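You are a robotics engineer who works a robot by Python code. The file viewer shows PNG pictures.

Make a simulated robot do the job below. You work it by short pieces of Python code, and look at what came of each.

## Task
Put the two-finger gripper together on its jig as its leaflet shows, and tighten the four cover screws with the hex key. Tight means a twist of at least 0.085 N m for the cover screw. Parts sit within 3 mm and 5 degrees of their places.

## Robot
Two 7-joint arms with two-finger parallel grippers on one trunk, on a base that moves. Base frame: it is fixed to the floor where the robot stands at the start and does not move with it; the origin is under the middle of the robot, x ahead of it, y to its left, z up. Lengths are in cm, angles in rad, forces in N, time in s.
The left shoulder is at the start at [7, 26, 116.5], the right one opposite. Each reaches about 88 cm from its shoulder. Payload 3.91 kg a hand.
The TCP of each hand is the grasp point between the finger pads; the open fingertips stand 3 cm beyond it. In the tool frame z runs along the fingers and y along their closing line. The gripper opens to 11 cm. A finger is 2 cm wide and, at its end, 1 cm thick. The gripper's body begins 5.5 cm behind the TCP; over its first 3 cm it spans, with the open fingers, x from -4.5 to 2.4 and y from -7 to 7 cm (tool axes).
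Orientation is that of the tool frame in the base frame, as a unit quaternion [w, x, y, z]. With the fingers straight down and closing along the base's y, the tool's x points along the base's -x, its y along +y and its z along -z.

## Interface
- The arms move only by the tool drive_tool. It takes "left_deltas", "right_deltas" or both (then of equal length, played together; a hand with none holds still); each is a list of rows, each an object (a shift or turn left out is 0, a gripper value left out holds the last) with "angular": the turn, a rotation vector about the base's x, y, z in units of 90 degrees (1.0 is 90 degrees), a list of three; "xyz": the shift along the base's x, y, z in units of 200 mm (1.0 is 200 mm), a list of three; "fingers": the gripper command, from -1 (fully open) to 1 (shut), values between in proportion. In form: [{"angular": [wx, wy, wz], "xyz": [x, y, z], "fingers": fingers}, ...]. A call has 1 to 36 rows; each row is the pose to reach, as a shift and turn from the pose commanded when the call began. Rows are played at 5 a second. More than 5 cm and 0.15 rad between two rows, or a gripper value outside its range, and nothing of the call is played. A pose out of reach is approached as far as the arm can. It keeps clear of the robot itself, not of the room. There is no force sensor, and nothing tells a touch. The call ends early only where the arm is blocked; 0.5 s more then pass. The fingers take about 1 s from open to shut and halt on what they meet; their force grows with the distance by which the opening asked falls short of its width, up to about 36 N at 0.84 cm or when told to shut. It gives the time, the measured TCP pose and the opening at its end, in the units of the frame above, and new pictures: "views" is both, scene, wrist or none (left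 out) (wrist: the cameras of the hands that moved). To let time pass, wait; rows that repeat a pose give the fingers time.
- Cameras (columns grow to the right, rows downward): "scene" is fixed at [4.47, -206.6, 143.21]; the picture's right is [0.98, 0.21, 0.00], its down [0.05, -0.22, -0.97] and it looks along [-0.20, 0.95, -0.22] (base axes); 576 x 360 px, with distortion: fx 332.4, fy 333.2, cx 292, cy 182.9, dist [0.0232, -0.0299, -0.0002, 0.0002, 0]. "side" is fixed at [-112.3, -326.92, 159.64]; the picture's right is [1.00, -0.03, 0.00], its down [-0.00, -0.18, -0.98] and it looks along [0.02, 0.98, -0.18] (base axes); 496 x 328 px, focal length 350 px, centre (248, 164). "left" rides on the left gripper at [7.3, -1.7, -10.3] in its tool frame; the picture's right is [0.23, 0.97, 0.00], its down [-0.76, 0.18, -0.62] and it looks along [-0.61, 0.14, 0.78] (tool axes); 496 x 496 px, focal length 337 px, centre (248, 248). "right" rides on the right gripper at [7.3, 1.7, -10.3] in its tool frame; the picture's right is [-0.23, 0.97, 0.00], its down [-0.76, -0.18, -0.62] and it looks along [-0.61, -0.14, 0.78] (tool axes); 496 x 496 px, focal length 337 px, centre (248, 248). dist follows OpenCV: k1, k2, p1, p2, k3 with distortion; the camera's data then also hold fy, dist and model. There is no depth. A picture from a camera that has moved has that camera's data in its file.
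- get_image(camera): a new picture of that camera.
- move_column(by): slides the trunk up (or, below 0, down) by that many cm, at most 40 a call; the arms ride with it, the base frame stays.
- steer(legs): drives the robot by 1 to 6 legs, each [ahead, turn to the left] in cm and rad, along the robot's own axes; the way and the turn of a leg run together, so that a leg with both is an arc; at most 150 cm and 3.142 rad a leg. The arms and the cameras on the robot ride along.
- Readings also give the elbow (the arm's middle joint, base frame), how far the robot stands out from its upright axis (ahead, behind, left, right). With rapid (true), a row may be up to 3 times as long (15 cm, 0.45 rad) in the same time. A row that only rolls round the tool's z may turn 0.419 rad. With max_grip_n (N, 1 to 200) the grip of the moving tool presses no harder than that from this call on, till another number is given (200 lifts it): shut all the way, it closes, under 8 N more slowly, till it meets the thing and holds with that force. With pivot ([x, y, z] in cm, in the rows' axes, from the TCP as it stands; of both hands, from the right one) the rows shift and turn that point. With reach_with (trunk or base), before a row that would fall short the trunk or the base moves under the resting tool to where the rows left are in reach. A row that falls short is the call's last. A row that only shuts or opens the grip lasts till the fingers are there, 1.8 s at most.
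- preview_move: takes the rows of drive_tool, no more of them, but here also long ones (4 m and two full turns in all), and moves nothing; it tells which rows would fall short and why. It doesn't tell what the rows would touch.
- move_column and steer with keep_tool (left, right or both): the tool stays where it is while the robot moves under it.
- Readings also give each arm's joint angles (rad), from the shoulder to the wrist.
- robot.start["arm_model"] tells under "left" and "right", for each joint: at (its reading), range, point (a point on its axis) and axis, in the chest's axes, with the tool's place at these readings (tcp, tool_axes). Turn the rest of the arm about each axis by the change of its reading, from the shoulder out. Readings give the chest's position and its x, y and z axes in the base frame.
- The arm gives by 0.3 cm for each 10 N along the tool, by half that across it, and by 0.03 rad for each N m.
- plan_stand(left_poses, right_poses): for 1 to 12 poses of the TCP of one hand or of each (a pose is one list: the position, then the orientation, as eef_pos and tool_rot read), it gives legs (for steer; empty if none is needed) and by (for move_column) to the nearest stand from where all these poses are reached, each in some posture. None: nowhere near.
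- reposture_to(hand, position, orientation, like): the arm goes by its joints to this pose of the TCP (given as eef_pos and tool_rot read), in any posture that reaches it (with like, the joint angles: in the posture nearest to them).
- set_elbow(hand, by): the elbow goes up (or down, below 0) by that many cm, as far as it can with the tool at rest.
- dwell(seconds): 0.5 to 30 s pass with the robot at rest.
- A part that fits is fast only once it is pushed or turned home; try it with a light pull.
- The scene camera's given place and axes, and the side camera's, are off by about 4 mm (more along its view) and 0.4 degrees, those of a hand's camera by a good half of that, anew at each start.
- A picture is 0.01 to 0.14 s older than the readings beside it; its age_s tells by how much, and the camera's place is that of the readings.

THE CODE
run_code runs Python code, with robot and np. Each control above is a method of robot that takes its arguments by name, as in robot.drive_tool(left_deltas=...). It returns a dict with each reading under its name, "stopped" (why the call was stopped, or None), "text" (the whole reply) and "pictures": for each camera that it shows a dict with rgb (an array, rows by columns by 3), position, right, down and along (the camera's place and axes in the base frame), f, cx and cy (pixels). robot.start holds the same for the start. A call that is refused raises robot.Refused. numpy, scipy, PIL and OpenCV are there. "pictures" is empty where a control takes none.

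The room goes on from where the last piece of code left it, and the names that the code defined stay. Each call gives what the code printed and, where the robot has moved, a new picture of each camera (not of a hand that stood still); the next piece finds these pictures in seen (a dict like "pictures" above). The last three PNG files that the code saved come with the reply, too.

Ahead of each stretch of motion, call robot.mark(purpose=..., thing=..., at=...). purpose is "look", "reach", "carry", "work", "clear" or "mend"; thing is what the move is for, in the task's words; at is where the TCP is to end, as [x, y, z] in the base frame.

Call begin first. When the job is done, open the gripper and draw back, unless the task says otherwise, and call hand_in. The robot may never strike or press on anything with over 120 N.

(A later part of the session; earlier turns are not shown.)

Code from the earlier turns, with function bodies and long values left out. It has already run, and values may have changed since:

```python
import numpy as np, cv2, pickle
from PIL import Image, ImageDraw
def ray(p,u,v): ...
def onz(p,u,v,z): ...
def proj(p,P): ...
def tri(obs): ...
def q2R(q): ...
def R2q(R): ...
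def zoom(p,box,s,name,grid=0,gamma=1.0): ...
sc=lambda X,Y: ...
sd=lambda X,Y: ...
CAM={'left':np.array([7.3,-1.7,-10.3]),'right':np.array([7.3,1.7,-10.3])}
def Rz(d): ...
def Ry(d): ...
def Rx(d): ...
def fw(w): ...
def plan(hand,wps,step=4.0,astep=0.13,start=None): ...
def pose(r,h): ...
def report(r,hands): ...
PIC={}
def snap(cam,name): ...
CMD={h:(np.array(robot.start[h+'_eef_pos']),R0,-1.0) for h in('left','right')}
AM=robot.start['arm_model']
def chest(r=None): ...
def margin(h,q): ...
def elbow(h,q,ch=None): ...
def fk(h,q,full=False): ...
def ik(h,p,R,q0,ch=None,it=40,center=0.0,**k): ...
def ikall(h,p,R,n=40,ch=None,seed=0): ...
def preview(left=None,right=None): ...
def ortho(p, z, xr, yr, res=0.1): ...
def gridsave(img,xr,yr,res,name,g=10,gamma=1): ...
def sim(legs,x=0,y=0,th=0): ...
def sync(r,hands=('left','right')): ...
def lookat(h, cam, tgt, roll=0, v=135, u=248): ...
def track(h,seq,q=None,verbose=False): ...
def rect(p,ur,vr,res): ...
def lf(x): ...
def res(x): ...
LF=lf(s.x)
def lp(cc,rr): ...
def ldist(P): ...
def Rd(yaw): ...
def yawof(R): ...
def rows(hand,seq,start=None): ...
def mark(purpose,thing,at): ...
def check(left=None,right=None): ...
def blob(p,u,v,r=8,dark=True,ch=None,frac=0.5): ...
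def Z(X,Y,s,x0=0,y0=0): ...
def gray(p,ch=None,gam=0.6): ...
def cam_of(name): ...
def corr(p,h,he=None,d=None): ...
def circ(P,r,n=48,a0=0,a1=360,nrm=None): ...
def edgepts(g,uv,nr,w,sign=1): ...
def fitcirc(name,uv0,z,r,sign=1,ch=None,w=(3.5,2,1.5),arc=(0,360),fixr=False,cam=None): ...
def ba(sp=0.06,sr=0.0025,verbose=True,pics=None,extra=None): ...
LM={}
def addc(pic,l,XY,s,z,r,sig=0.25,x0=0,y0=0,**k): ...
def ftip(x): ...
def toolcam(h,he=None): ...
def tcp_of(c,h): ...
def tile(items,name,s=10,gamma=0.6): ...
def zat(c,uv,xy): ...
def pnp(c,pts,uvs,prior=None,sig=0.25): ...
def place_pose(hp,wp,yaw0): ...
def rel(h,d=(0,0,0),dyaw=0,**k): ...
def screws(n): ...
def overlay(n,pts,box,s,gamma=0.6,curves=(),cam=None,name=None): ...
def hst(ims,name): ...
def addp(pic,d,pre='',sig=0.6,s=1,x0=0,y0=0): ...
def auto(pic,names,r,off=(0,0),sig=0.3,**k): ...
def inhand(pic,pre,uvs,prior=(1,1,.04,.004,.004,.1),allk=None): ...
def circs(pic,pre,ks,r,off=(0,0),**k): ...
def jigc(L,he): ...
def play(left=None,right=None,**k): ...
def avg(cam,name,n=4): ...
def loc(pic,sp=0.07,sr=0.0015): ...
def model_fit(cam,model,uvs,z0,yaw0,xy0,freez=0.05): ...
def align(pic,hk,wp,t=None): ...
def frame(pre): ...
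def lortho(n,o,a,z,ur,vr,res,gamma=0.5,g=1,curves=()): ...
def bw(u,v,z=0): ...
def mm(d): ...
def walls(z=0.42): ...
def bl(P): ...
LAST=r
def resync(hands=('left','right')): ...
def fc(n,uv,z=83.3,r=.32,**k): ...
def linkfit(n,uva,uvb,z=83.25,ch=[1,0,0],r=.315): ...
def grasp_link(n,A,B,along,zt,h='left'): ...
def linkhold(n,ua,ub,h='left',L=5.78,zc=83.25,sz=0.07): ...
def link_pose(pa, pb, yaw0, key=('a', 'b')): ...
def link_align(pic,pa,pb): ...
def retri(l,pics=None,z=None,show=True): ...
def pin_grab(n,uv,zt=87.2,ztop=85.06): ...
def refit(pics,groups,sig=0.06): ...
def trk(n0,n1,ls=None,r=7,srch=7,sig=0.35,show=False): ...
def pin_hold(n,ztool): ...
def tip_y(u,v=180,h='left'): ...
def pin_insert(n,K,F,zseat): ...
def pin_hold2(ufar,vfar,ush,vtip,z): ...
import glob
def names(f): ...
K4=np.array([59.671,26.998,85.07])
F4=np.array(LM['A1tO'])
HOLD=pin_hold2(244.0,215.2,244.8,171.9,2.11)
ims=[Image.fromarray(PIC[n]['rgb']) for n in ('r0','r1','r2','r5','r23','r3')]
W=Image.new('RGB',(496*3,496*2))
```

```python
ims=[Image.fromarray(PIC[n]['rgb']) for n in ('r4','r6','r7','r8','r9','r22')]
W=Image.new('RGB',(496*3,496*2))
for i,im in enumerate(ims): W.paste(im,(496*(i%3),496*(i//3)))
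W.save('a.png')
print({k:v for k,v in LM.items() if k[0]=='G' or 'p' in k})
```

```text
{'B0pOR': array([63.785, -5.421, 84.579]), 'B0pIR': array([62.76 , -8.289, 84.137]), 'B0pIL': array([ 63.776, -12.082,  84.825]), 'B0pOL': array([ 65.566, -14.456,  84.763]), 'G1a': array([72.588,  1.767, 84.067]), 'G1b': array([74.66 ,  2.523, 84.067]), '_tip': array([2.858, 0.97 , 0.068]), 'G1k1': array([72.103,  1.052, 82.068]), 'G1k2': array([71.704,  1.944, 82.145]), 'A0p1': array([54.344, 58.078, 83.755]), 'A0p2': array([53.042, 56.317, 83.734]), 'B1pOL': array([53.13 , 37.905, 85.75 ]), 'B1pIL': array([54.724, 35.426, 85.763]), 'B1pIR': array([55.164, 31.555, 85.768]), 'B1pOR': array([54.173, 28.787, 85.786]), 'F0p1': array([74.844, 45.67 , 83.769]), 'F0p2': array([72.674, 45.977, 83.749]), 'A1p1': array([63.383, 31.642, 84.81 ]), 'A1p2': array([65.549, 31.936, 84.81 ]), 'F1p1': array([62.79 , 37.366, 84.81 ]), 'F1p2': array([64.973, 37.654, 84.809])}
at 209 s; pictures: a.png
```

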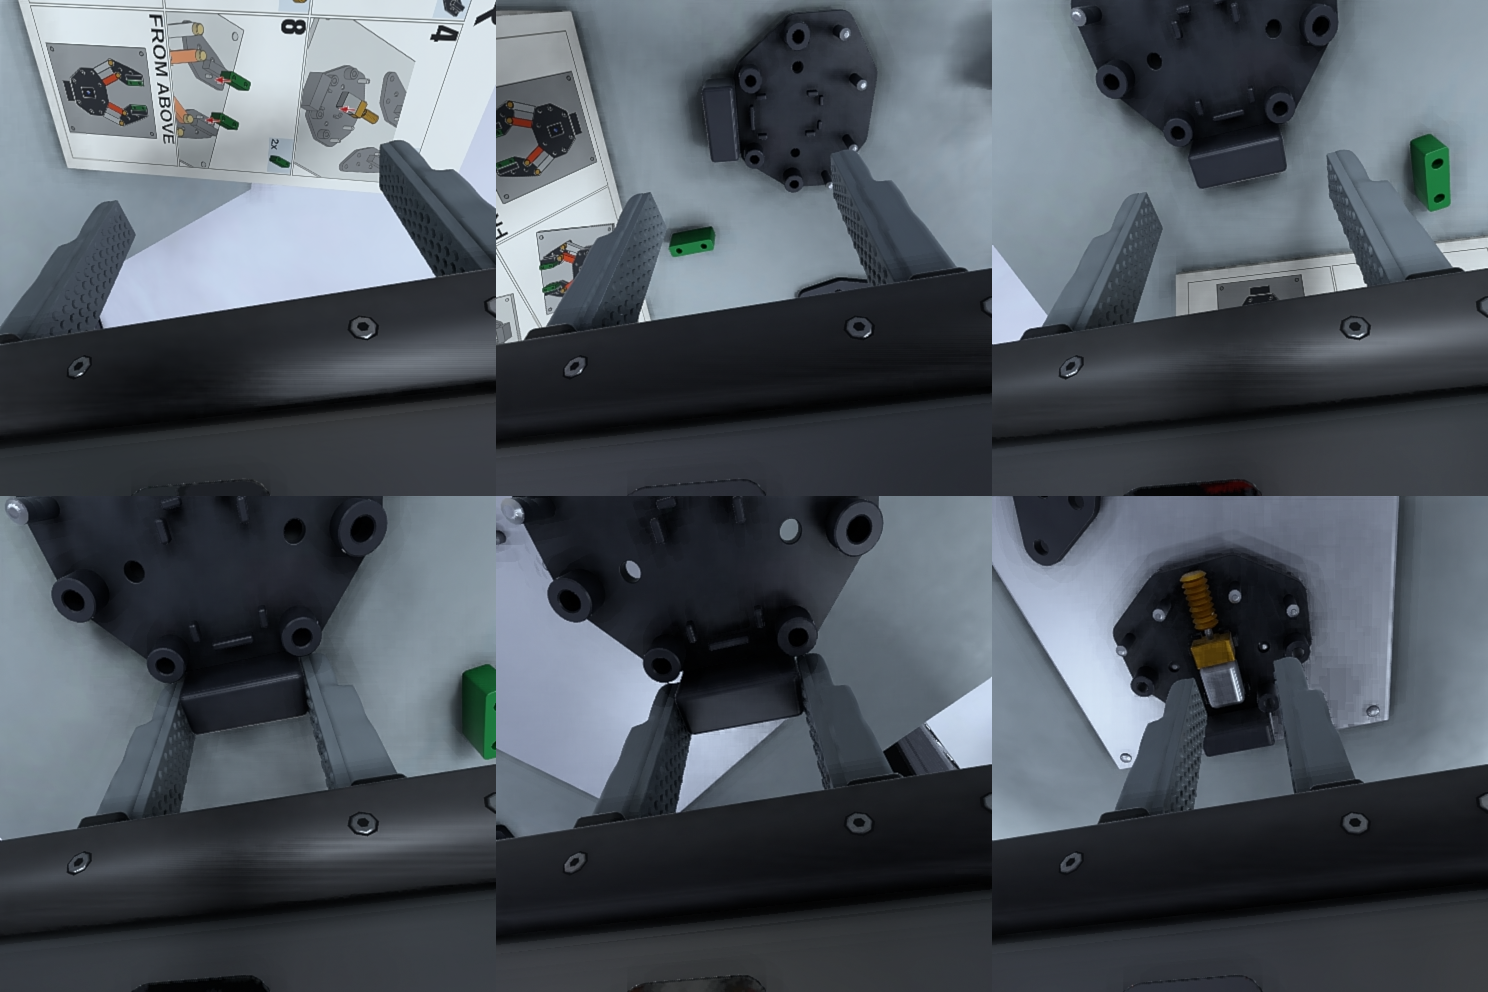

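```python
a=zoom(PIC['r7'],(395,120,475,225),8,'/tmp/t.bmp',10,0.6)
b=zoom(PIC['r4'],(165,40,270,145),8,'/tmp/t.bmp',10,0.8)
hst([a,b],'a.png')
ims=[]
for n in ('r7','r6','r2'):
    ims.append(lortho(n,np.array([73.62,2.15,0]),20,84.07,(-3.5,3.5),(-2.5,2.5),0.012))
hst(ims,'b.png')
ims=[]
for n in ('r0','r5'):
    ims.append(lortho(n,np.array([42,-0.3,0]),0,84.07,(-4,4),(-3,3),0.012))
hst(ims,'c.png')
```

```text
Traceback (most recent call last):
  File "code124", line 3, in <module>
    hst([a,b],'a.png')
    ~~~^^^^^^^^^^^^^^^
  File "code45", line 15, in hst
    h=max(i.shape[0] for i in ims); Image.fromarray(np.hstack([np.pad(i,((0,h-i.shape[0]),(0,0),(0,0))) for i in ims])).save(name)
  File "code45", line 15, in <genexpr>
    h=max(i.shape[0] for i in ims); Image.fromarray(np.hstack([np.pad(i,((0,h-i.shape[0]),(0,0),(0,0))) for i in ims])).save(name)
          ^^^^^^^
AttributeError: 'Image' object has no attribute 'shape'. Did you mean: 'save'?
at 209 s; pictures: none, as the robot has not moved
```

```python
def hst(ims,name):
    ims=[np.array(i) for i in ims]; h=max(i.shape[0] for i in ims)
    Image.fromarray(np.hstack([np.pad(i,((0,h-i.shape[0]),(0,0),(0,0))) for i in ims])).save(name)
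a=zoom(PIC['r7'],(395,120,475,225),8,'/tmp/t.bmp',10,0.6)
b=zoom(PIC['r4'],(165,40,270,145),8,'/tmp/t.bmp',10,0.8)
hst([a,b],'a.png')
ims=[]
for n in ('r7','r6','r2'):
    ims.append(lortho(n,np.array([73.62,2.15,0]),20,84.07,(-3.5,3.5),(-2.5,2.5),0.012))
hst(ims,'b.png')
ims=[]
for n in ('r0','r5'):
    ims.append(lortho(n,np.array([42,-0.3,0]),0,84.07,(-4,4),(-3,3),0.012))
hst(ims,'c.png')
```

```text
at 209 s; pictures: a.png, b.png, c.png
```

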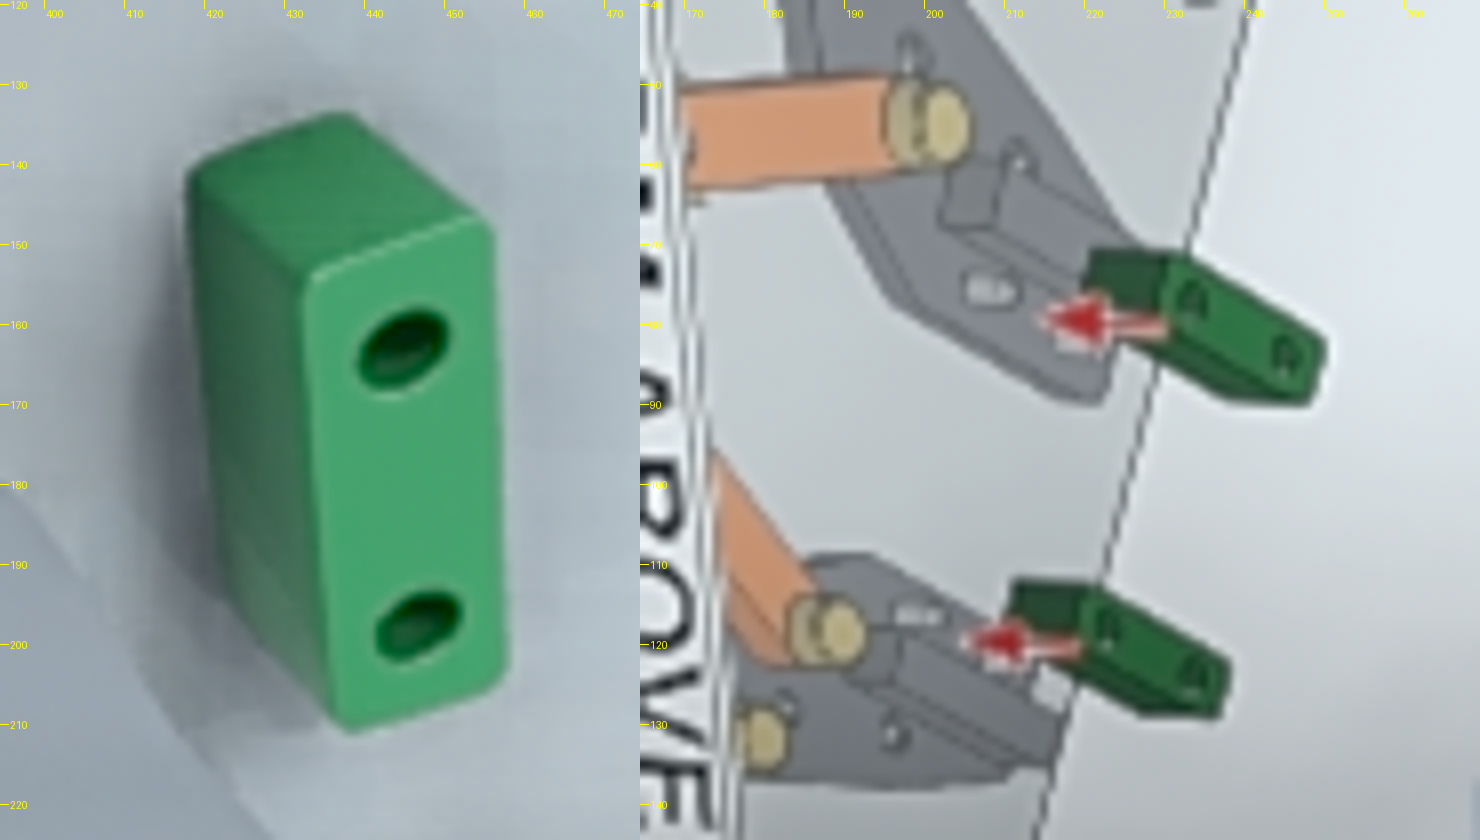

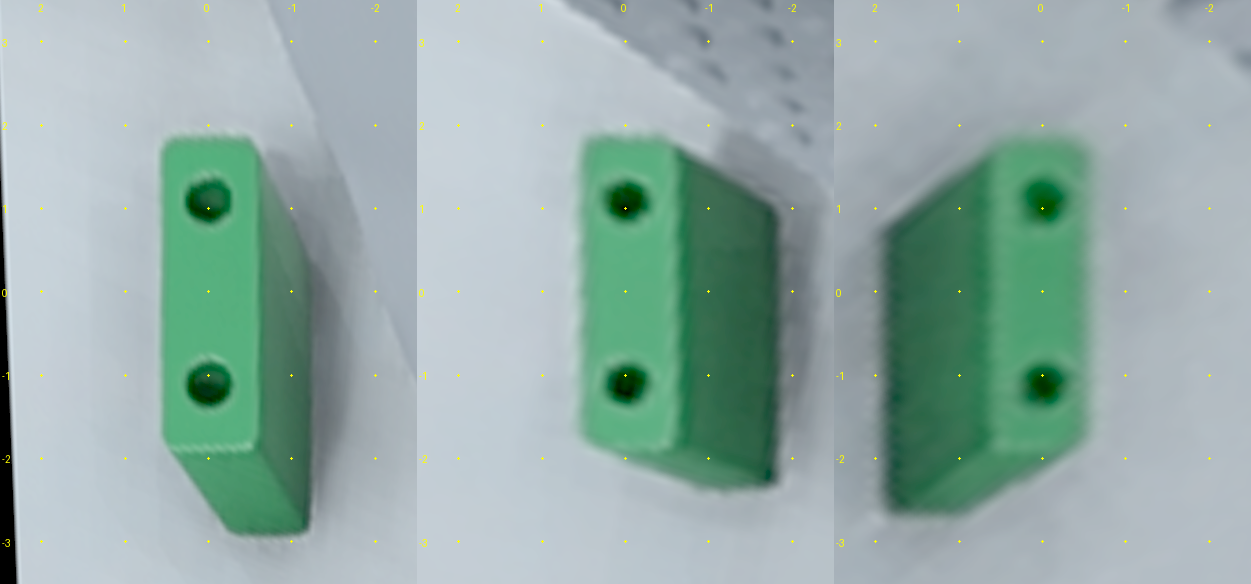

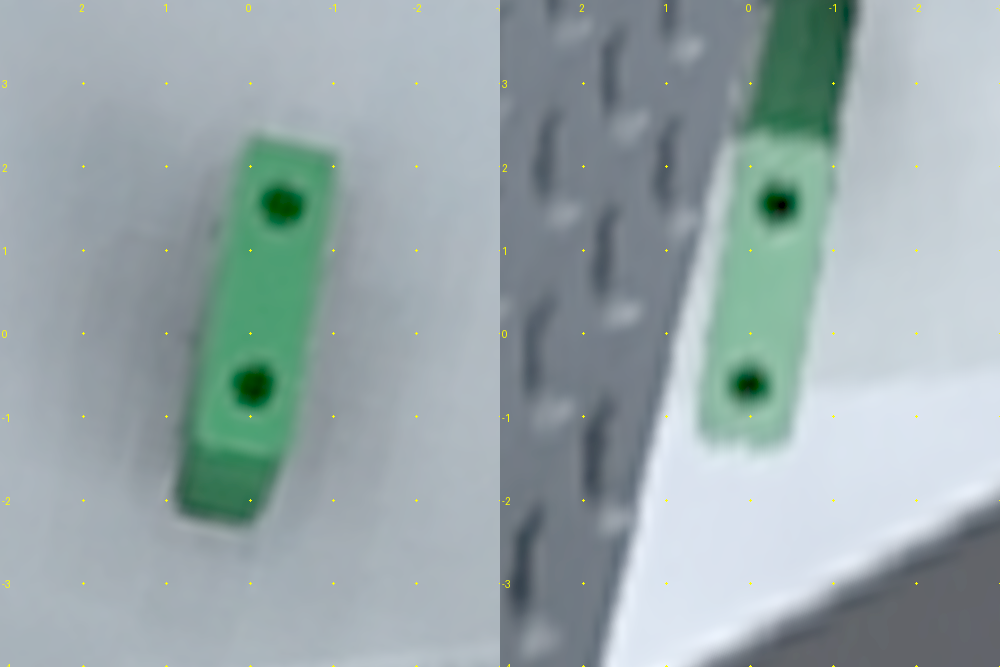

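```python
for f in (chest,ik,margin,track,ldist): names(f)
print(chest()); print({k:v for k,v in LAST.items() if k not in('text','pictures')})
print(AM['right']['range'],AM['left']['range'])
```

```text
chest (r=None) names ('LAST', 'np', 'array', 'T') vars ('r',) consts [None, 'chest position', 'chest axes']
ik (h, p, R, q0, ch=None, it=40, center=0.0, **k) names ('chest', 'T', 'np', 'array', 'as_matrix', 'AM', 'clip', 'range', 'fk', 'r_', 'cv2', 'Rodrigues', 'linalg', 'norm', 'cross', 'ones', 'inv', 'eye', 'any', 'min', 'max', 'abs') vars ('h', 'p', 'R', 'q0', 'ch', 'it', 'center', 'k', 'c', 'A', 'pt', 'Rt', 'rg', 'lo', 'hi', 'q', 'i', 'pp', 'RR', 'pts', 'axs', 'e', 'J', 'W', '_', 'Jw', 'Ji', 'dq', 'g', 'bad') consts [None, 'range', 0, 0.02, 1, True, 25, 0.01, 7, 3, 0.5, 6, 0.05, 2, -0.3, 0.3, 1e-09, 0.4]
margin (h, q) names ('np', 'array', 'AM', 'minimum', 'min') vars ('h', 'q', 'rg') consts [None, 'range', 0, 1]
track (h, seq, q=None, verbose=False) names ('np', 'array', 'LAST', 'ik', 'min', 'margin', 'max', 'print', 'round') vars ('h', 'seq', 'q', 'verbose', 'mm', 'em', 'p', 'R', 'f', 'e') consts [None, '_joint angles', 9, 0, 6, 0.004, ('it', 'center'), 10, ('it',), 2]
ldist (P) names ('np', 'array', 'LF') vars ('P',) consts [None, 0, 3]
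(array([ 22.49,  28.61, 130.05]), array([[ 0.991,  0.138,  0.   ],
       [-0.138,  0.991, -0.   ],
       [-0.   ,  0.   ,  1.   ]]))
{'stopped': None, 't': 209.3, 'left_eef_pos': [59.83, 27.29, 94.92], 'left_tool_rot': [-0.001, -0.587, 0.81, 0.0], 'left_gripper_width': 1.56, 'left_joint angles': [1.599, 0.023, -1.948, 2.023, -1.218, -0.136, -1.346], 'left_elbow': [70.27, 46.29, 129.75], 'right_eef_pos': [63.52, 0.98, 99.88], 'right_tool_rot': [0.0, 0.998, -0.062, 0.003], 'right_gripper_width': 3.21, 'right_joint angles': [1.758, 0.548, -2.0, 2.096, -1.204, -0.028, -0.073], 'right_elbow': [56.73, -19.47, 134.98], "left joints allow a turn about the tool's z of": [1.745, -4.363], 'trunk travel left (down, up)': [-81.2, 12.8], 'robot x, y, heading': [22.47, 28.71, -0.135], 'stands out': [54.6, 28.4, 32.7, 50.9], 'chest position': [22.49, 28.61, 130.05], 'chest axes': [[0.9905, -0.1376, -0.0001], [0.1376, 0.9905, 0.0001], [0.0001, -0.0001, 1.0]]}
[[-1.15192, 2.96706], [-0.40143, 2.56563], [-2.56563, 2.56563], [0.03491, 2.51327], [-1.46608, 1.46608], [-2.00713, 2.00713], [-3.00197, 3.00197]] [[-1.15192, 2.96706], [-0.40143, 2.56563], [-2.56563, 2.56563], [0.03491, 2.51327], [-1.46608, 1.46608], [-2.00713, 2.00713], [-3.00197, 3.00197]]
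at 209 s; pictures: none, as the robot has not moved
```

```python
def chs(x,y,th,z): return (np.array([x,y,z]),Rz(np.degrees(th)).as_matrix())
def marg(h,p,yaw,ch,q0=None):
    q=np.array(LAST[h+'_joint angles'] if q0 is None else q0)
    # free roll: pick yaw so that j7 is near 0
    best=None
    for y in (0,90,180,270):
        qq,e=ik(h,np.array(p,float),Rd(y),q,ch,it=60,center=0.004); qq,e=ik(h,np.array(p,float),Rd(y),qq,ch,it=20)
        if e<0.2 and (best is None or abs(qq[6])<abs(best[0][6])): best=(qq,y)
    if best is None: return -1,None
    qq,y=best; s=-1 if h=='right' else 1
    j7=(qq[6]+s*np.radians(yaw-y)+np.pi)%(2*np.pi)-np.pi
    return round(margin(h,qq),2),round(j7,2)
print(chest()[1],chs(22.49,28.61,-0.138,130)[1])
PR={'pad1':((73.62,2.15,86.4),20),'pad2':((42.47,-.5,86.4),171),'pad2h':((42.47,-.5,91),171),'seatR':((64.5,31.8,88.2),187),'seatL':((63.9,37.5,88.2),187),'seatLh':((63.9,37.5,92),187),'cov':((57,10,86),180),'covs':((51.5,33,89),187),'key':((52.3,-14.6,95.5),187),'keyh':((52.3,-14.6,102),187),'bFL':((50.6,37.6,99),187),'bRLh':((48.1,35.2,103),187),'bRRh':((48.7,30.3,103),187)}
PL={'S1':((65.2,53.8,86.5),96),'S4h':((63.8,65.8,92),96),'bFR':((51.7,28.5,89),96),'bRR':((48.7,30.3,89),96),'bRLh':((48.1,35.2,93),96),'bFLh':((50.6,37.6,93),96)}
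for st in [(22.49,28.61,-0.138,130),(22.49,28.61,-0.138,136),(15.48,28.79,0.102,130),(15.48,28.79,0.102,136),(15.48,28.79,0.102,140)]:
    ch=chs(*st); print(st)
    print('  R',{k:marg('right',*v,ch) for k,v in PR.items()})
    print('  L',{k:marg('left',*v,ch) for k,v in PL.items()})
```

```text
[[ 0.991  0.138  0.   ]
 [-0.138  0.991 -0.   ]
 [-0.     0.     1.   ]] [[ 0.99   0.138  0.   ]
 [-0.138  0.99  -0.   ]
 [-0.     0.     1.   ]]
(22.49, 28.61, -0.138, 130)
  R {'pad1': (np.float64(0.42), np.float64(2.2)), 'pad2': (np.float64(0.04), np.float64(0.27)), 'pad2h': (-1, None), 'seatR': (np.float64(0.12), np.float64(-0.15)), 'seatL': (-1, None), 'seatLh': (-1, None), 'cov': (np.float64(0.38), np.float64(0.01)), 'covs': (np.float64(0.04), np.float64(0.32)), 'key': (np.float64(0.23), np.float64(-0.71)), 'keyh': (np.float64(0.14), np.float64(-0.62)), 'bFL': (-1, None), 'bRLh': (-1, None), 'bRRh': (np.float64(0.07), np.float64(0.66))}
  L {'S1': (np.float64(0.39), np.float64(-1.71)), 'S4h': (np.float64(0.32), np.float64(-2.0)), 'bFR': (np.float64(0.28), np.float64(-0.69)), 'bRR': (np.float64(0.24), np.float64(-0.55)), 'bRLh': (np.float64(0.04), np.float64(-0.41)), 'bFLh': (np.float64(0.04), np.float64(-0.56))}
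(22.49, 28.61, -0.138, 136)
  R {'pad1': (np.float64(0.45), np.float64(2.07)), 'pad2': (np.float64(0.24), np.float64(-0.04)), 'pad2h': (np.float64(0.08), np.float64(0.2)), 'seatR': (np.float64(0.12), np.float64(-0.32)), 'seatL': (-1, None), 'seatLh': (-1, None), 'cov': (np.float64(0.4), np.float64(-0.16)), 'covs': (np.float64(0.08), np.float64(0.15)), 'key': (np.float64(0.35), np.float64(-0.82)), 'keyh': (np.float64(0.23), np.float64(-0.7)), 'bFL': (-1, None), 'bRLh': (-1, None), 'bRRh': (np.float64(0.05), np.float64(0.6))}
  L {'S1': (np.float64(0.46), np.float64(-1.86)), 'S4h': (np.float64(0.42), np.float64(-2.11)), 'bFR': (np.float64(0.32), np.float64(-0.85)), 'bRR': (np.float64(0.3), np.float64(-0.73)), 'bRLh': (np.float64(0.19), np.float64(-0.57)), 'bFLh': (np.float64(0.19), np.float64(-0.72))}
(15.48, 28.79, 0.102, 130)
  R {'pad1': (np.float64(0.42), np.float64(2.15)), 'pad2': (np.float64(0.06), np.float64(0.12)), 'pad2h': (-1, None), 'seatR': (np.float64(0.37), np.float64(-0.1)), 'seatL': (np.float64(0.23), np.float64(-0.12)), 'seatLh': (np.float64(0.23), np.float64(-0.04)), 'cov': (np.float64(0.39), np.float64(-0.05)), 'covs': (np.float64(0.28), np.float64(0.35)), 'key': (np.float64(0.22), np.float64(-0.79)), 'keyh': (np.float64(0.1), np.float64(-0.71)), 'bFL': (np.float64(0.18), np.float64(0.5)), 'bRLh': (np.float64(0.21), np.float64(0.65)), 'bRRh': (np.float64(0.3), np.float64(0.65))}
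  L {'S1': (np.float64(0.41), np.float64(-1.98)), 'S4h': (np.float64(0.38), np.float64(-2.15)), 'bFR': (np.float64(0.21), np.float64(-1.2)), 'bRR': (np.float64(0.22), np.float64(-1.1)), 'bRLh': (np.float64(0.32), np.float64(-1.01)), 'bFLh': (np.float64(0.39), np.float64(-1.13))}
(15.48, 28.79, 0.102, 136)
  R {'pad1': (np.float64(0.48), np.float64(2.04)), 'pad2': (np.float64(0.26), np.float64(-0.15)), 'pad2h': (np.float64(0.11), np.float64(0.06)), 'seatR': (np.float64(0.36), np.float64(-0.24)), 'seatL': (np.float64(0.21), np.float64(-0.28)), 'seatLh': (np.float64(0.22), np.float64(-0.17)), 'cov': (np.float64(0.43), np.float64(-0.21)), 'covs': (np.float64(0.3), np.float64(0.21)), 'key': (np.float64(0.36), np.float64(-0.89)), 'keyh': (np.float64(0.21), np.float64(-0.78)), 'bFL': (np.float64(0.18), np.float64(0.42)), 'bRLh': (np.float64(0.19), np.float64(0.59)), 'bRRh': (np.float64(0.3), np.float64(0.59))}
  L {'S1': (np.float64(0.44), np.float64(-2.1)), 'S4h': (np.float64(0.42), np.float64(-2.24)), 'bFR': (np.float64(0.22), np.float64(-1.35)), 'bRR': (np.float64(0.24), np.float64(-1.24)), 'bRLh': (np.float64(0.34), np.float64(-1.14)), 'bFLh': (np.float64(0.37), np.float64(-1.25))}
(15.48, 28.79, 0.102, 140)
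  R {'pad1': (np.float64(0.5), np.float64(1.94)), 'pad2': (np.float64(0.39), np.float64(-0.34)), 'pad2h': (np.float64(0.24), np.float64(-0.12)), 'seatR': (np.float64(0.35), np.float64(-0.36)), 'seatL': (np.float64(0.19), np.float64(-0.44)), 'seatLh': (np.float64(0.21), np.float64(-0.29)), 'cov': (np.float64(0.48), np.float64(-0.33)), 'covs': (np.float64(0.31), np.float64(0.08)), 'key': (np.float64(0.47), np.float64(-0.96)), 'keyh': (np.float64(0.3), np.float64(-0.85)), 'bFL': (np.float64(0.18), np.float64(0.34)), 'bRLh': (np.float64(0.19), np.float64(0.53)), 'bRRh': (np.float64(0.29), np.float64(0.53))}
  L {'S1': (np.float64(0.47), np.float64(-2.21)), 'S4h': (np.float64(0.45), np.float64(-2.32)), 'bFR': (np.float64(0.23), np.float64(-1.48)), 'bRR': (np.float64(0.27), np.float64(-1.37)), 'bRLh': (np.float64(0.35), np.float64(-1.24)), 'bFLh': (np.float64(0.37), np.float64(-1.35))}
at 209 s; pictures: none, as the robot has not moved
```

```python
for yaw in (200,20,110):
    R=Rd(yaw); p=np.array([73.62,2.15,86.4])
    pts={'cam':CAM['right'],'b1':[-4.5,7,-5.5],'b2':[-4.5,-7,-5.5],'b3':[2.4,7,-5.5],'b4':[2.4,-7,-5.5]}
    print(yaw,{k:round(float(ldist(p+R.apply(v))),1) for k,v in pts.items()})
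print(LF, ldist([73.62,2.15,84]), ldist([73.62,2.15,100]))
for n in ('r2','r3','r4','r5','r6','r7','r8'):
    t,R=tcp_of(cam_of(n),'right'); print(n,{k:round(float(ldist(t+R.apply(v))),1) for k,v in pts.items()})
p=robot.get_image(camera='scene')['pictures']['scene']; zoom(p,(400,95,560,235),8,'a.png',10,0.7)
```

```text
200 {'cam': 4.2, 'b1': 10.7, 'b2': 13.7, 'b3': 4.9, 'b4': 7.8}
20 {'cam': 17.3, 'b1': 6.1, 'b2': 3.1, 'b3': 11.9, 'b4': 8.9}
110 {'cam': 10.6, 'b1': 15.3, 'b2': 3.4, 'b3': 13.8, 'b4': 2.0}
(array([ 88.606,  28.507, 106.102]), array([ 0.103, -0.995,  0.   ]), array([0.488, 0.051, 0.871]), array([-0.867, -0.09 ,  0.491])) 4.516273864928621 12.365567314371232
r2 {'cam': 42.1, 'b1': 30.2, 'b2': 30.9, 'b3': 35.0, 'b4': 35.6}
r3 {'cam': 29.1, 'b1': 19.9, 'b2': 20.5, 'b3': 22.5, 'b4': 23.2}
r4 {'cam': 23.5, 'b1': 17.1, 'b2': 18.6, 'b3': 17.7, 'b4': 19.2}
r5 {'cam': 16.5, 'b1': 21.6, 'b2': 26.6, 'b3': 16.1, 'b4': 21.1}
r6 {'cam': 19.2, 'b1': 23.8, 'b2': 12.0, 'b3': 22.4, 'b4': 10.5}
r7 {'cam': 21.6, 'b1': 9.4, 'b2': 8.4, 'b3': 15.4, 'b4': 14.4}
r8 {'cam': 19.1, 'b1': 6.9, 'b2': 5.8, 'b3': 12.9, 'b4': 11.8}
at 209 s; pictures: a.png
```

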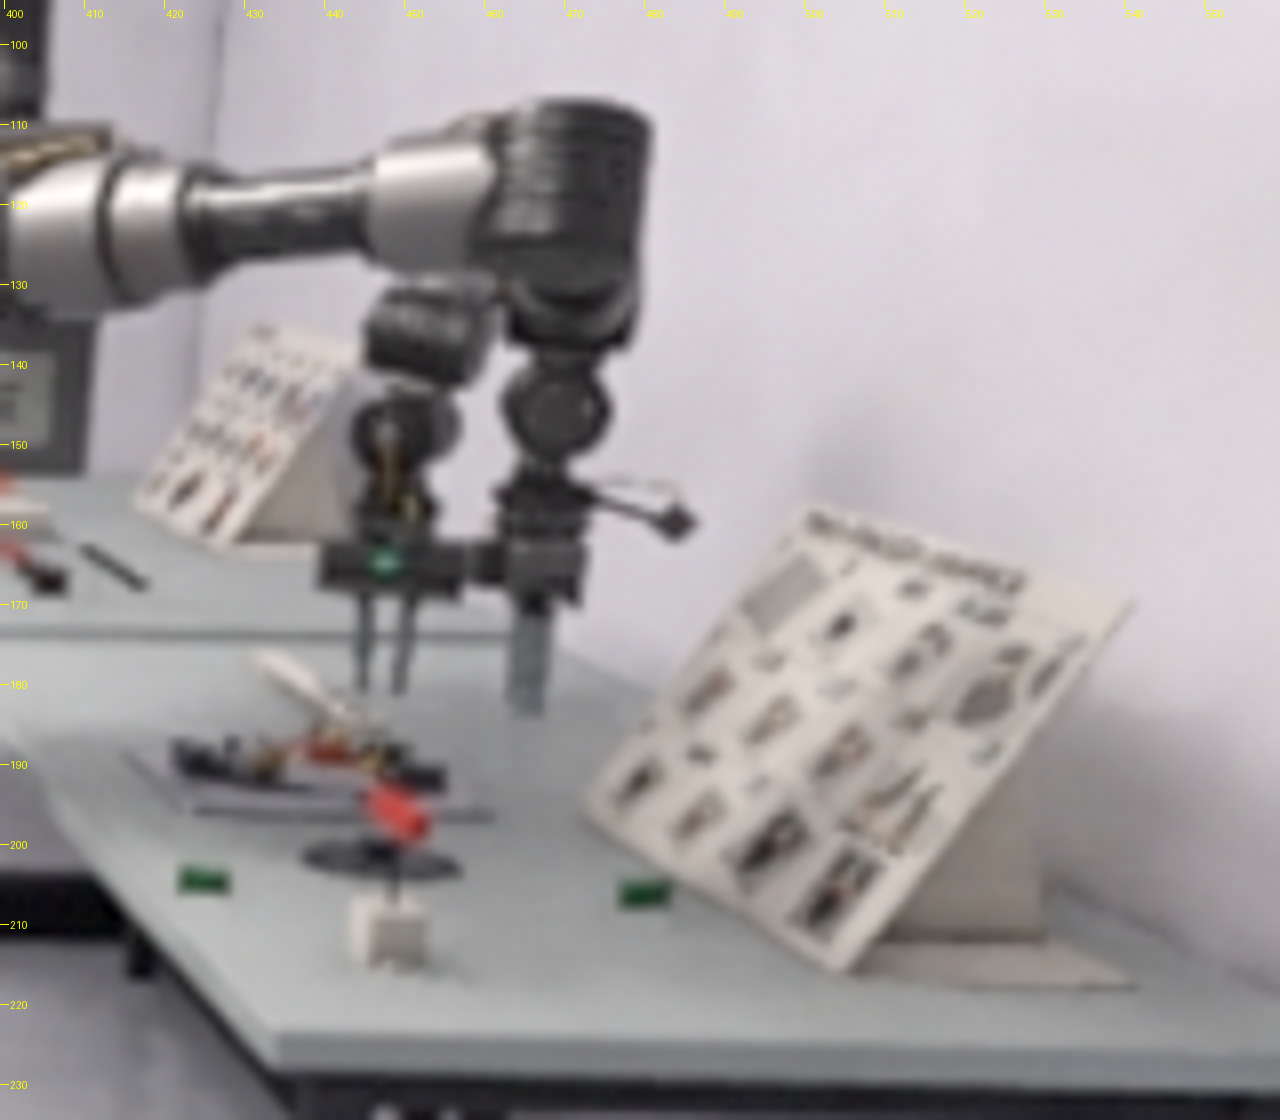

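```python
for n,uvs in (('r7',[(185,273),(340,255),(495,237)]),('r6',[(76,12),(118,165),(159,320)]),('r2',[(305,129),(120,205),(37,240)]),('r4',[(72,168)])):
    print(n,[onz(cam_of(n),*uv,82.05).round(2).tolist() for uv in uvs])
# draw the plane's grid into several pictures
o,eu,ev,nn=LF
cur=[np.array([o+eu*a+ev*b for a in np.linspace(0,42,20)]) for b in (0,-10,-20,-27.6)]+[np.array([o+eu*a+ev*b for b in np.linspace(-27.6,0,20)]) for a in (0,10,20,30,40)]
ims=[overlay(n,[],(0,0,496,400),1,1.0,curves=cur) for n in ('r2','r3','r4')]
ims2=[overlay(n,[],(0,0,496,400),1,1.0,curves=cur) for n in ('r6','r7','r1')]
Image.fromarray(np.vstack([np.hstack([np.array(i) for i in ims]),np.hstack([np.array(i) for i in ims2])])).save('a.png')
```

```text
r7 [[81.56, -13.49, 82.05], [80.26, -2.22, 82.05], [79.07, 8.1, 82.05]]
r6 [[81.27, -13.32, 82.05], [79.92, -3.73, 82.05], [77.53, 14.46, 82.05]]
r2 [[76.68, 28.38, 82.05], [80.03, 0.69, 82.05], [81.97, -14.06, 82.05]]
r4 [[81.77, -13.86, 82.05]]
at 209 s; pictures: a.png
```

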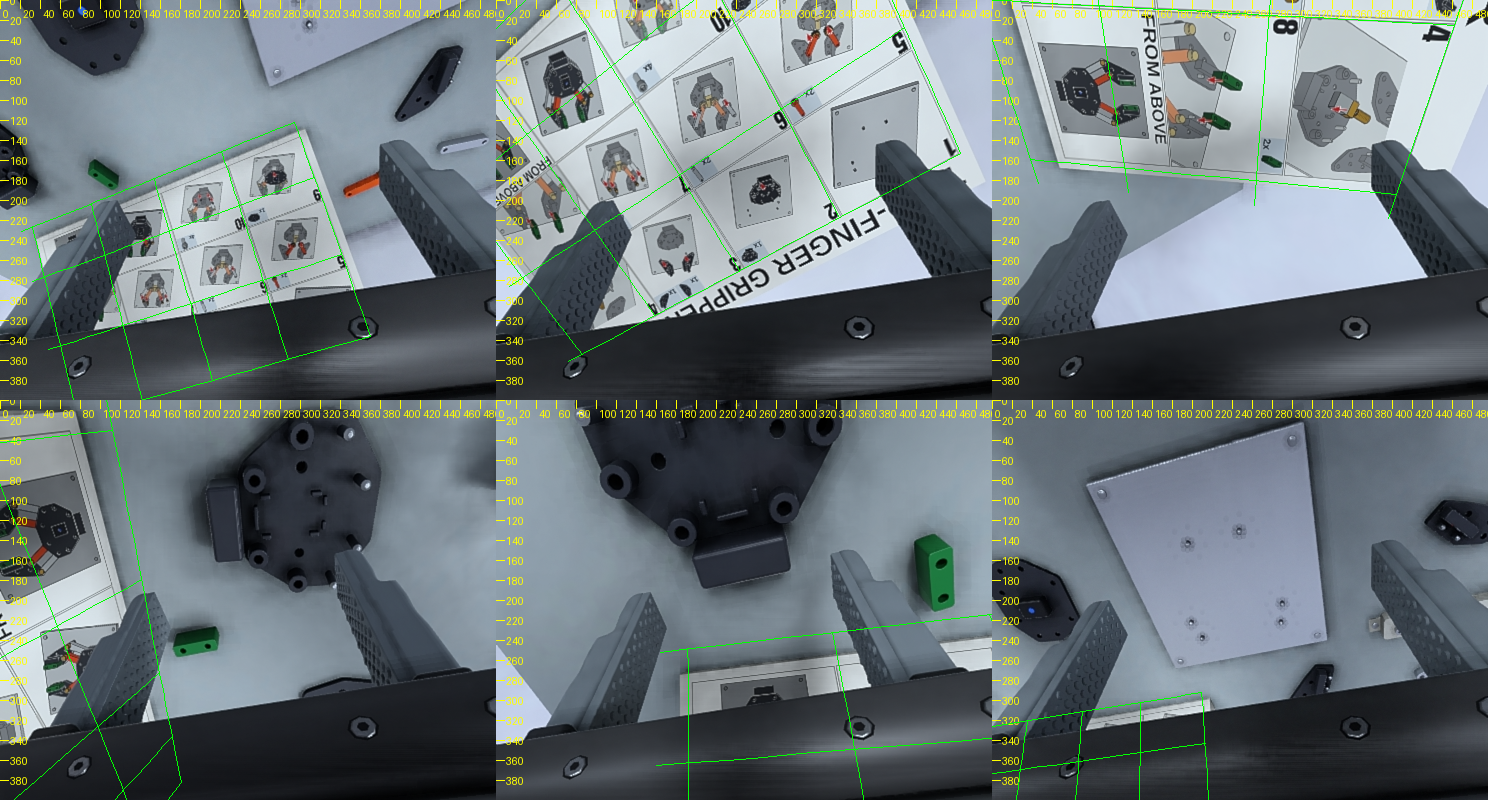

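```python
mark('reach','pad',[73.6,2.15,89.2])
r=robot.move_column(by=8); LAST=r; print(r['stopped'],r['chest position'],r['left_eef_pos'],r['right_eef_pos'])
r=robot.steer(legs=[[-7,0.24]]); LAST=r; print(r['stopped'],r['robot x, y, heading'],r['chest position'],r['left_eef_pos'],r['right_eef_pos'])
resync()
print(yawof(CMD['left'][1]),yawof(CMD['right'][1]),LAST['left_joint angles'],LAST['right_joint angles'])
avg('right','r24'); avg('left','l65')
```

```text
None [22.39, 28.68, 138.23] [59.94, 27.18, 102.79] [63.63, 0.97, 107.82]
None [15.49, 28.8, 0.103] [15.36, 29.04, 138.2] [52.07, 36.4, 102.96] [61.9, 11.91, 107.96]
left [ 52.07  36.4  102.96] 85.78783853741056 [-0.001 -0.001 -1.   ]
right [ 61.9   11.91 107.96] -173.4625836571409 [ 0.006  0.002 -1.   ]
85.78783853741056 -173.4625836571409 [1.6, 0.021, -1.957, 2.025, -1.21, -0.136, -1.346] [1.752, 0.548, -1.998, 2.094, -1.206, -0.031, -0.075]
r24 tcp [ 61.87   11.803 107.999] -cmd [-0.03  -0.107  0.039] yaw -173.38 z [ 0.006 -0.   ]
l65 tcp [ 52.079  36.533 102.971] -cmd [0.009 0.133 0.011] yaw 85.87 z [ 0.001 -0.001]
at 213 s; pictures: scene, right, left, side
```

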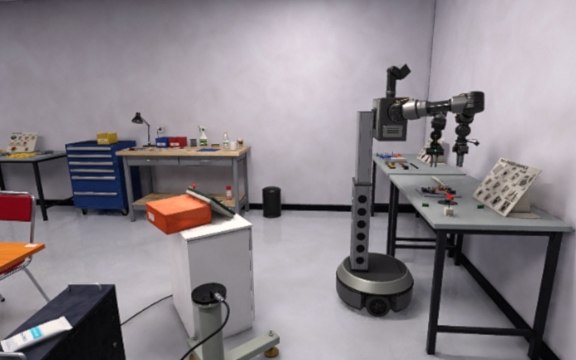

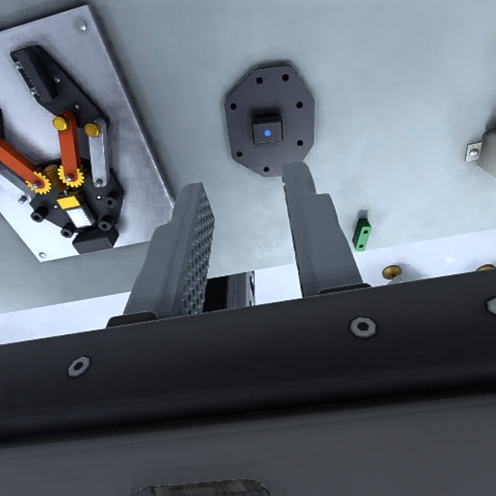

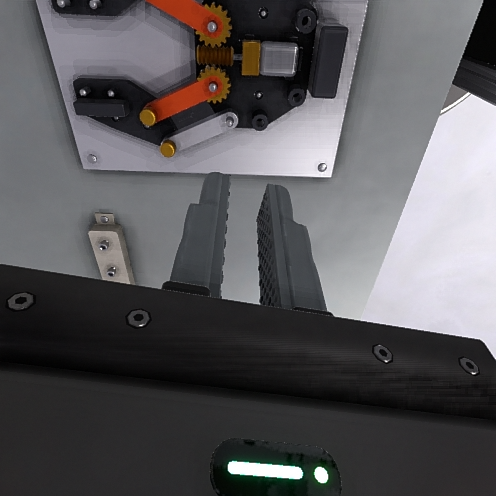

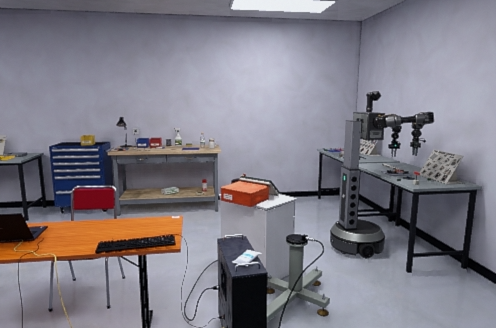

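```python
zoom(PIC['l65'],(50,0,370,185),5,'a.png',10,0.6)
zoom(PIC['r24'],(210,50,330,190),8,'b.png',10,0.45)
im=lortho('r24',np.array([57,10,0]),0,82.65,(-8,8),(-7,7),0.016,gamma=0.4); Image.fromarray(np.array(im)).save('c.png')
```

```text
at 213 s; pictures: a.png, b.png, c.png
```

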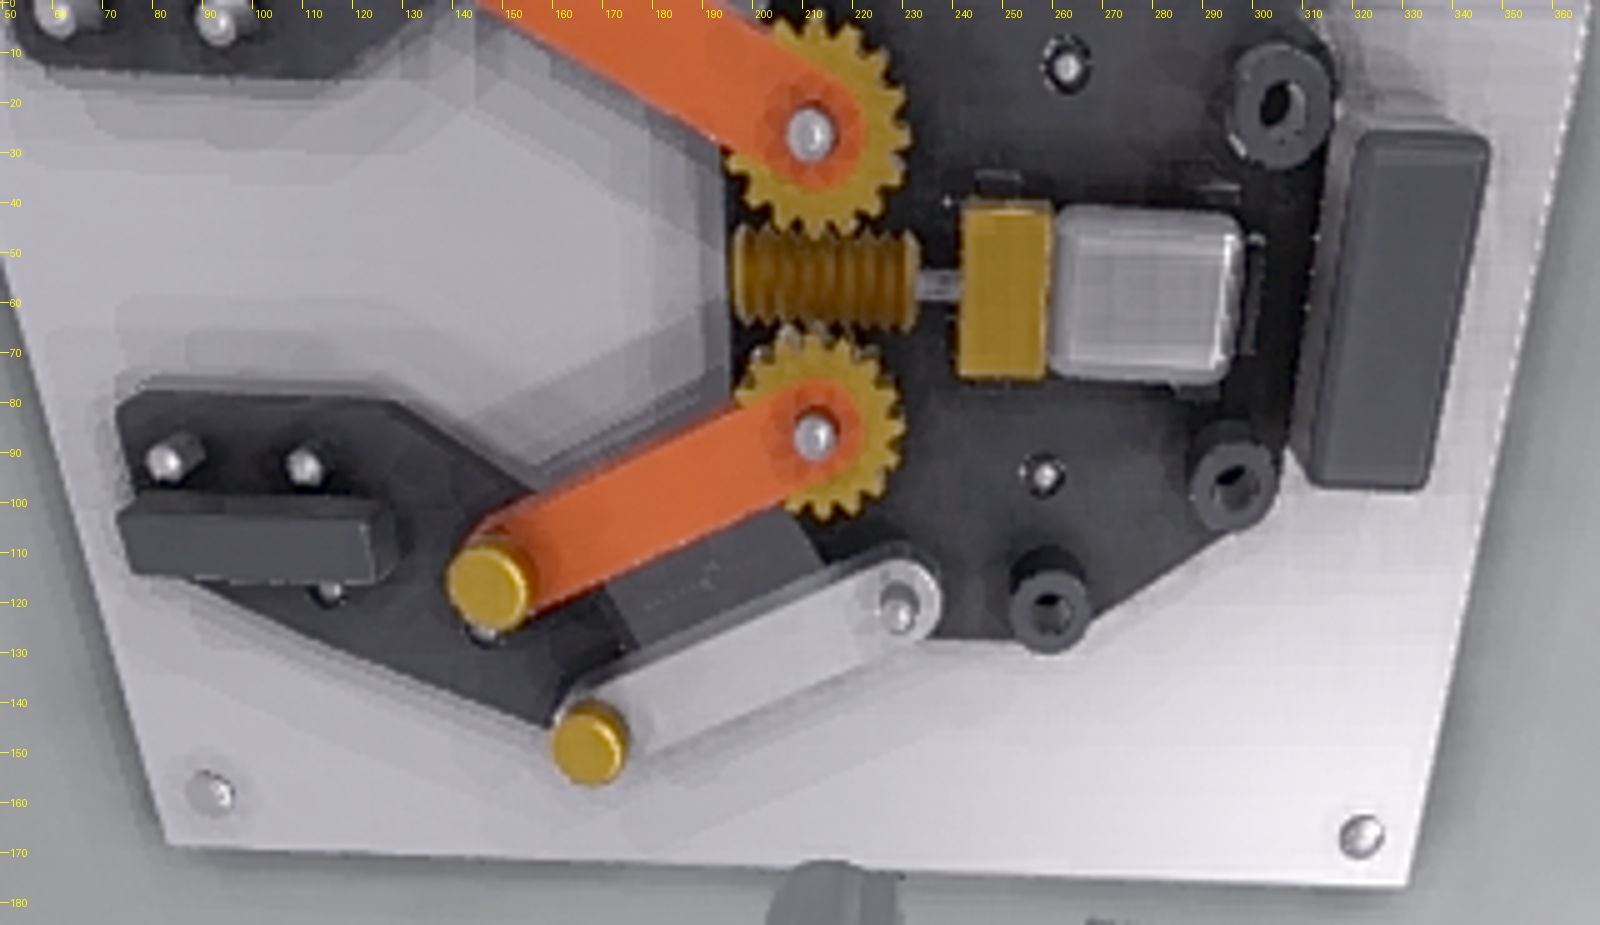

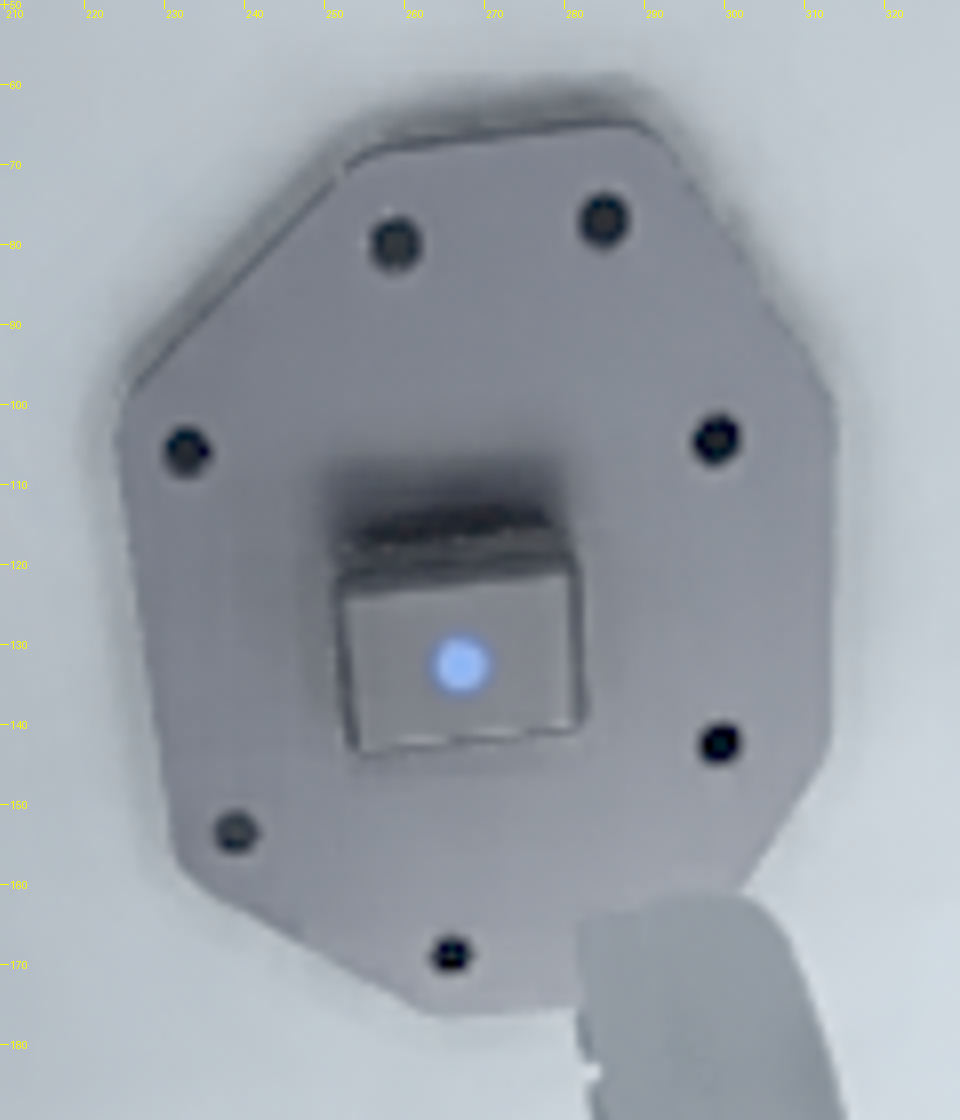

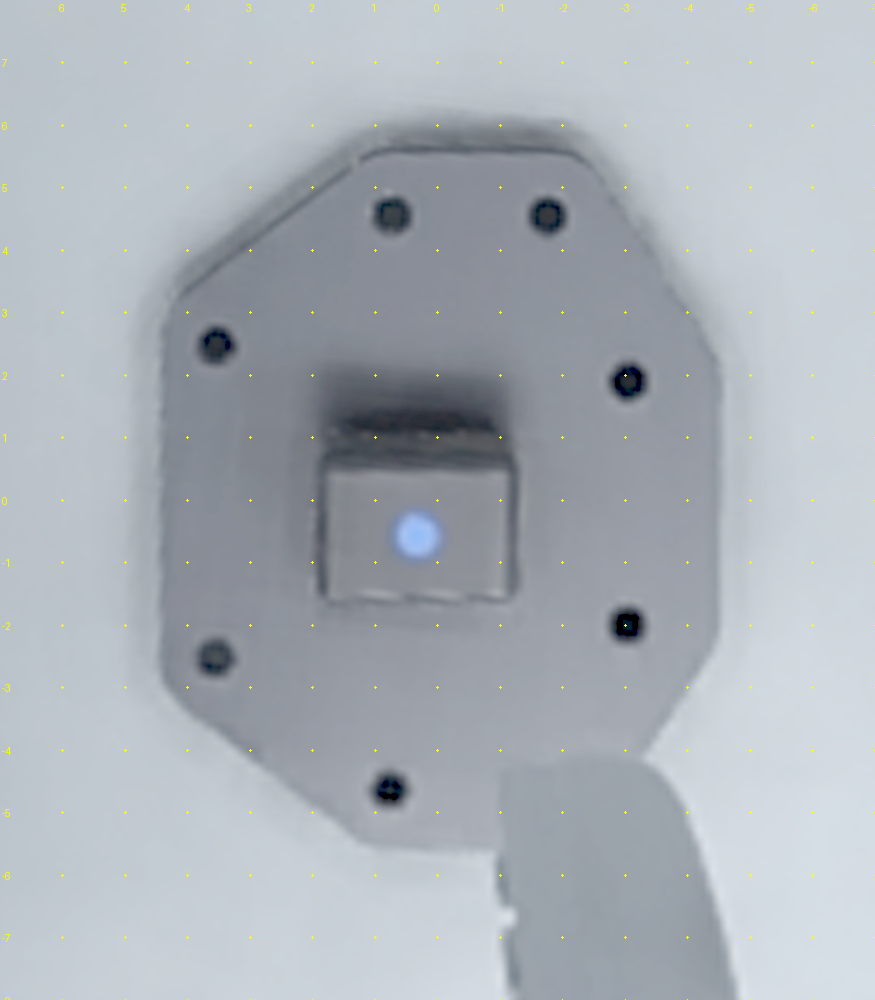

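```python
G1=(LM['G1a']+LM['G1b'])/2; e=LM['G1b']-LM['G1a']; yg=np.degrees(np.arctan2(e[1],e[0]))+180; print(G1,yg)
hp=np.array([G1[0],G1[1],88.9])
sr=plan('right',[dict(p=hp+[-1.2,0.5,4],R=Rd(yg),w=2.5,step=3.5),dict(p=hp,step=2.0)])
sl=plan('left',[dict(p=[63.3,64.3,93.0],R=Rd(96),w=2.4,step=4.5),dict(p=[63.83,65.78,89.3],step=2.0)])
print(len(sr),len(sl),track('right',sr),track('left',sl))
if check(left=sl,right=sr):
    mark('reach','pad',hp)
    play(left=sl,right=sr)
    avg('right','r25'); avg('left','l66')
    zoom(PIC['r25'],(190,110,320,240),7,'a.png',10,0.6)
```

```text
[73.624  2.145 84.067] 200.0629730287248
9 11 (array([ 1.349,  0.548, -2.064,  1.26 , -0.937, -0.005, -1.06 ]), np.float64(0.32644135818128506), np.float64(0.0006706950198374069)) (array([ 1.367,  0.592, -2.081,  1.435, -0.932, -0.088, -2.281]), np.float64(0.33482386365404015), np.float64(0.0009730141860273847))
Traceback (most recent call last):
  File "code132", line 6, in <module>
    if check(left=sl,right=sr):
       ~~~~~^^^^^^^^^^^^^^^^^^
Refused: give rows for one hand, or as many for the one as for the other
at 213 s; pictures: none, as the robot has not moved
```

```python
_check0=check
def check(left=None,right=None):
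    if left and right:
        n=max(len(left),len(right)); left=list(left)+[left[-1]]*(n-len(left)); right=list(right)+[right[-1]]*(n-len(right))
    return _check0(left=left,right=right)
sr=plan('right',[dict(p=hp+[-1.2,0.5,4],R=Rd(yg),w=2.5,step=2.6),dict(p=hp,step=2.0)])
if check(left=sl,right=sr):
    mark('reach','pad',hp)
    play(left=sl,right=sr)
    avg('right','r25'); avg('left','l66')
    zoom(PIC['r25'],(190,110,320,240),7,'a.png',10,0.6)
```

```text
every row is in reach
left t 216.0 err [-0.05 -0.09 -0.04] w 2.43 q [1.41, 0.58, -2.17, 1.46, -0.87, -0.06, -2.24] 
right t 216.0 err [ 0.12 -0.07  0.01] w 2.54 q [1.4, 0.53, -2.18, 1.29, -0.86, 0.04, -1.0] 
r25 tcp [73.892  1.996 88.841] -cmd [ 0.268 -0.149 -0.059] yaw -160.00 z [0.006 0.004]
l66 tcp [63.837 65.798 89.304] -cmd [0.007 0.018 0.004] yaw 96.17 z [-0.001  0.   ]
at 216 s; pictures: scene, right, left, side, a.png
```

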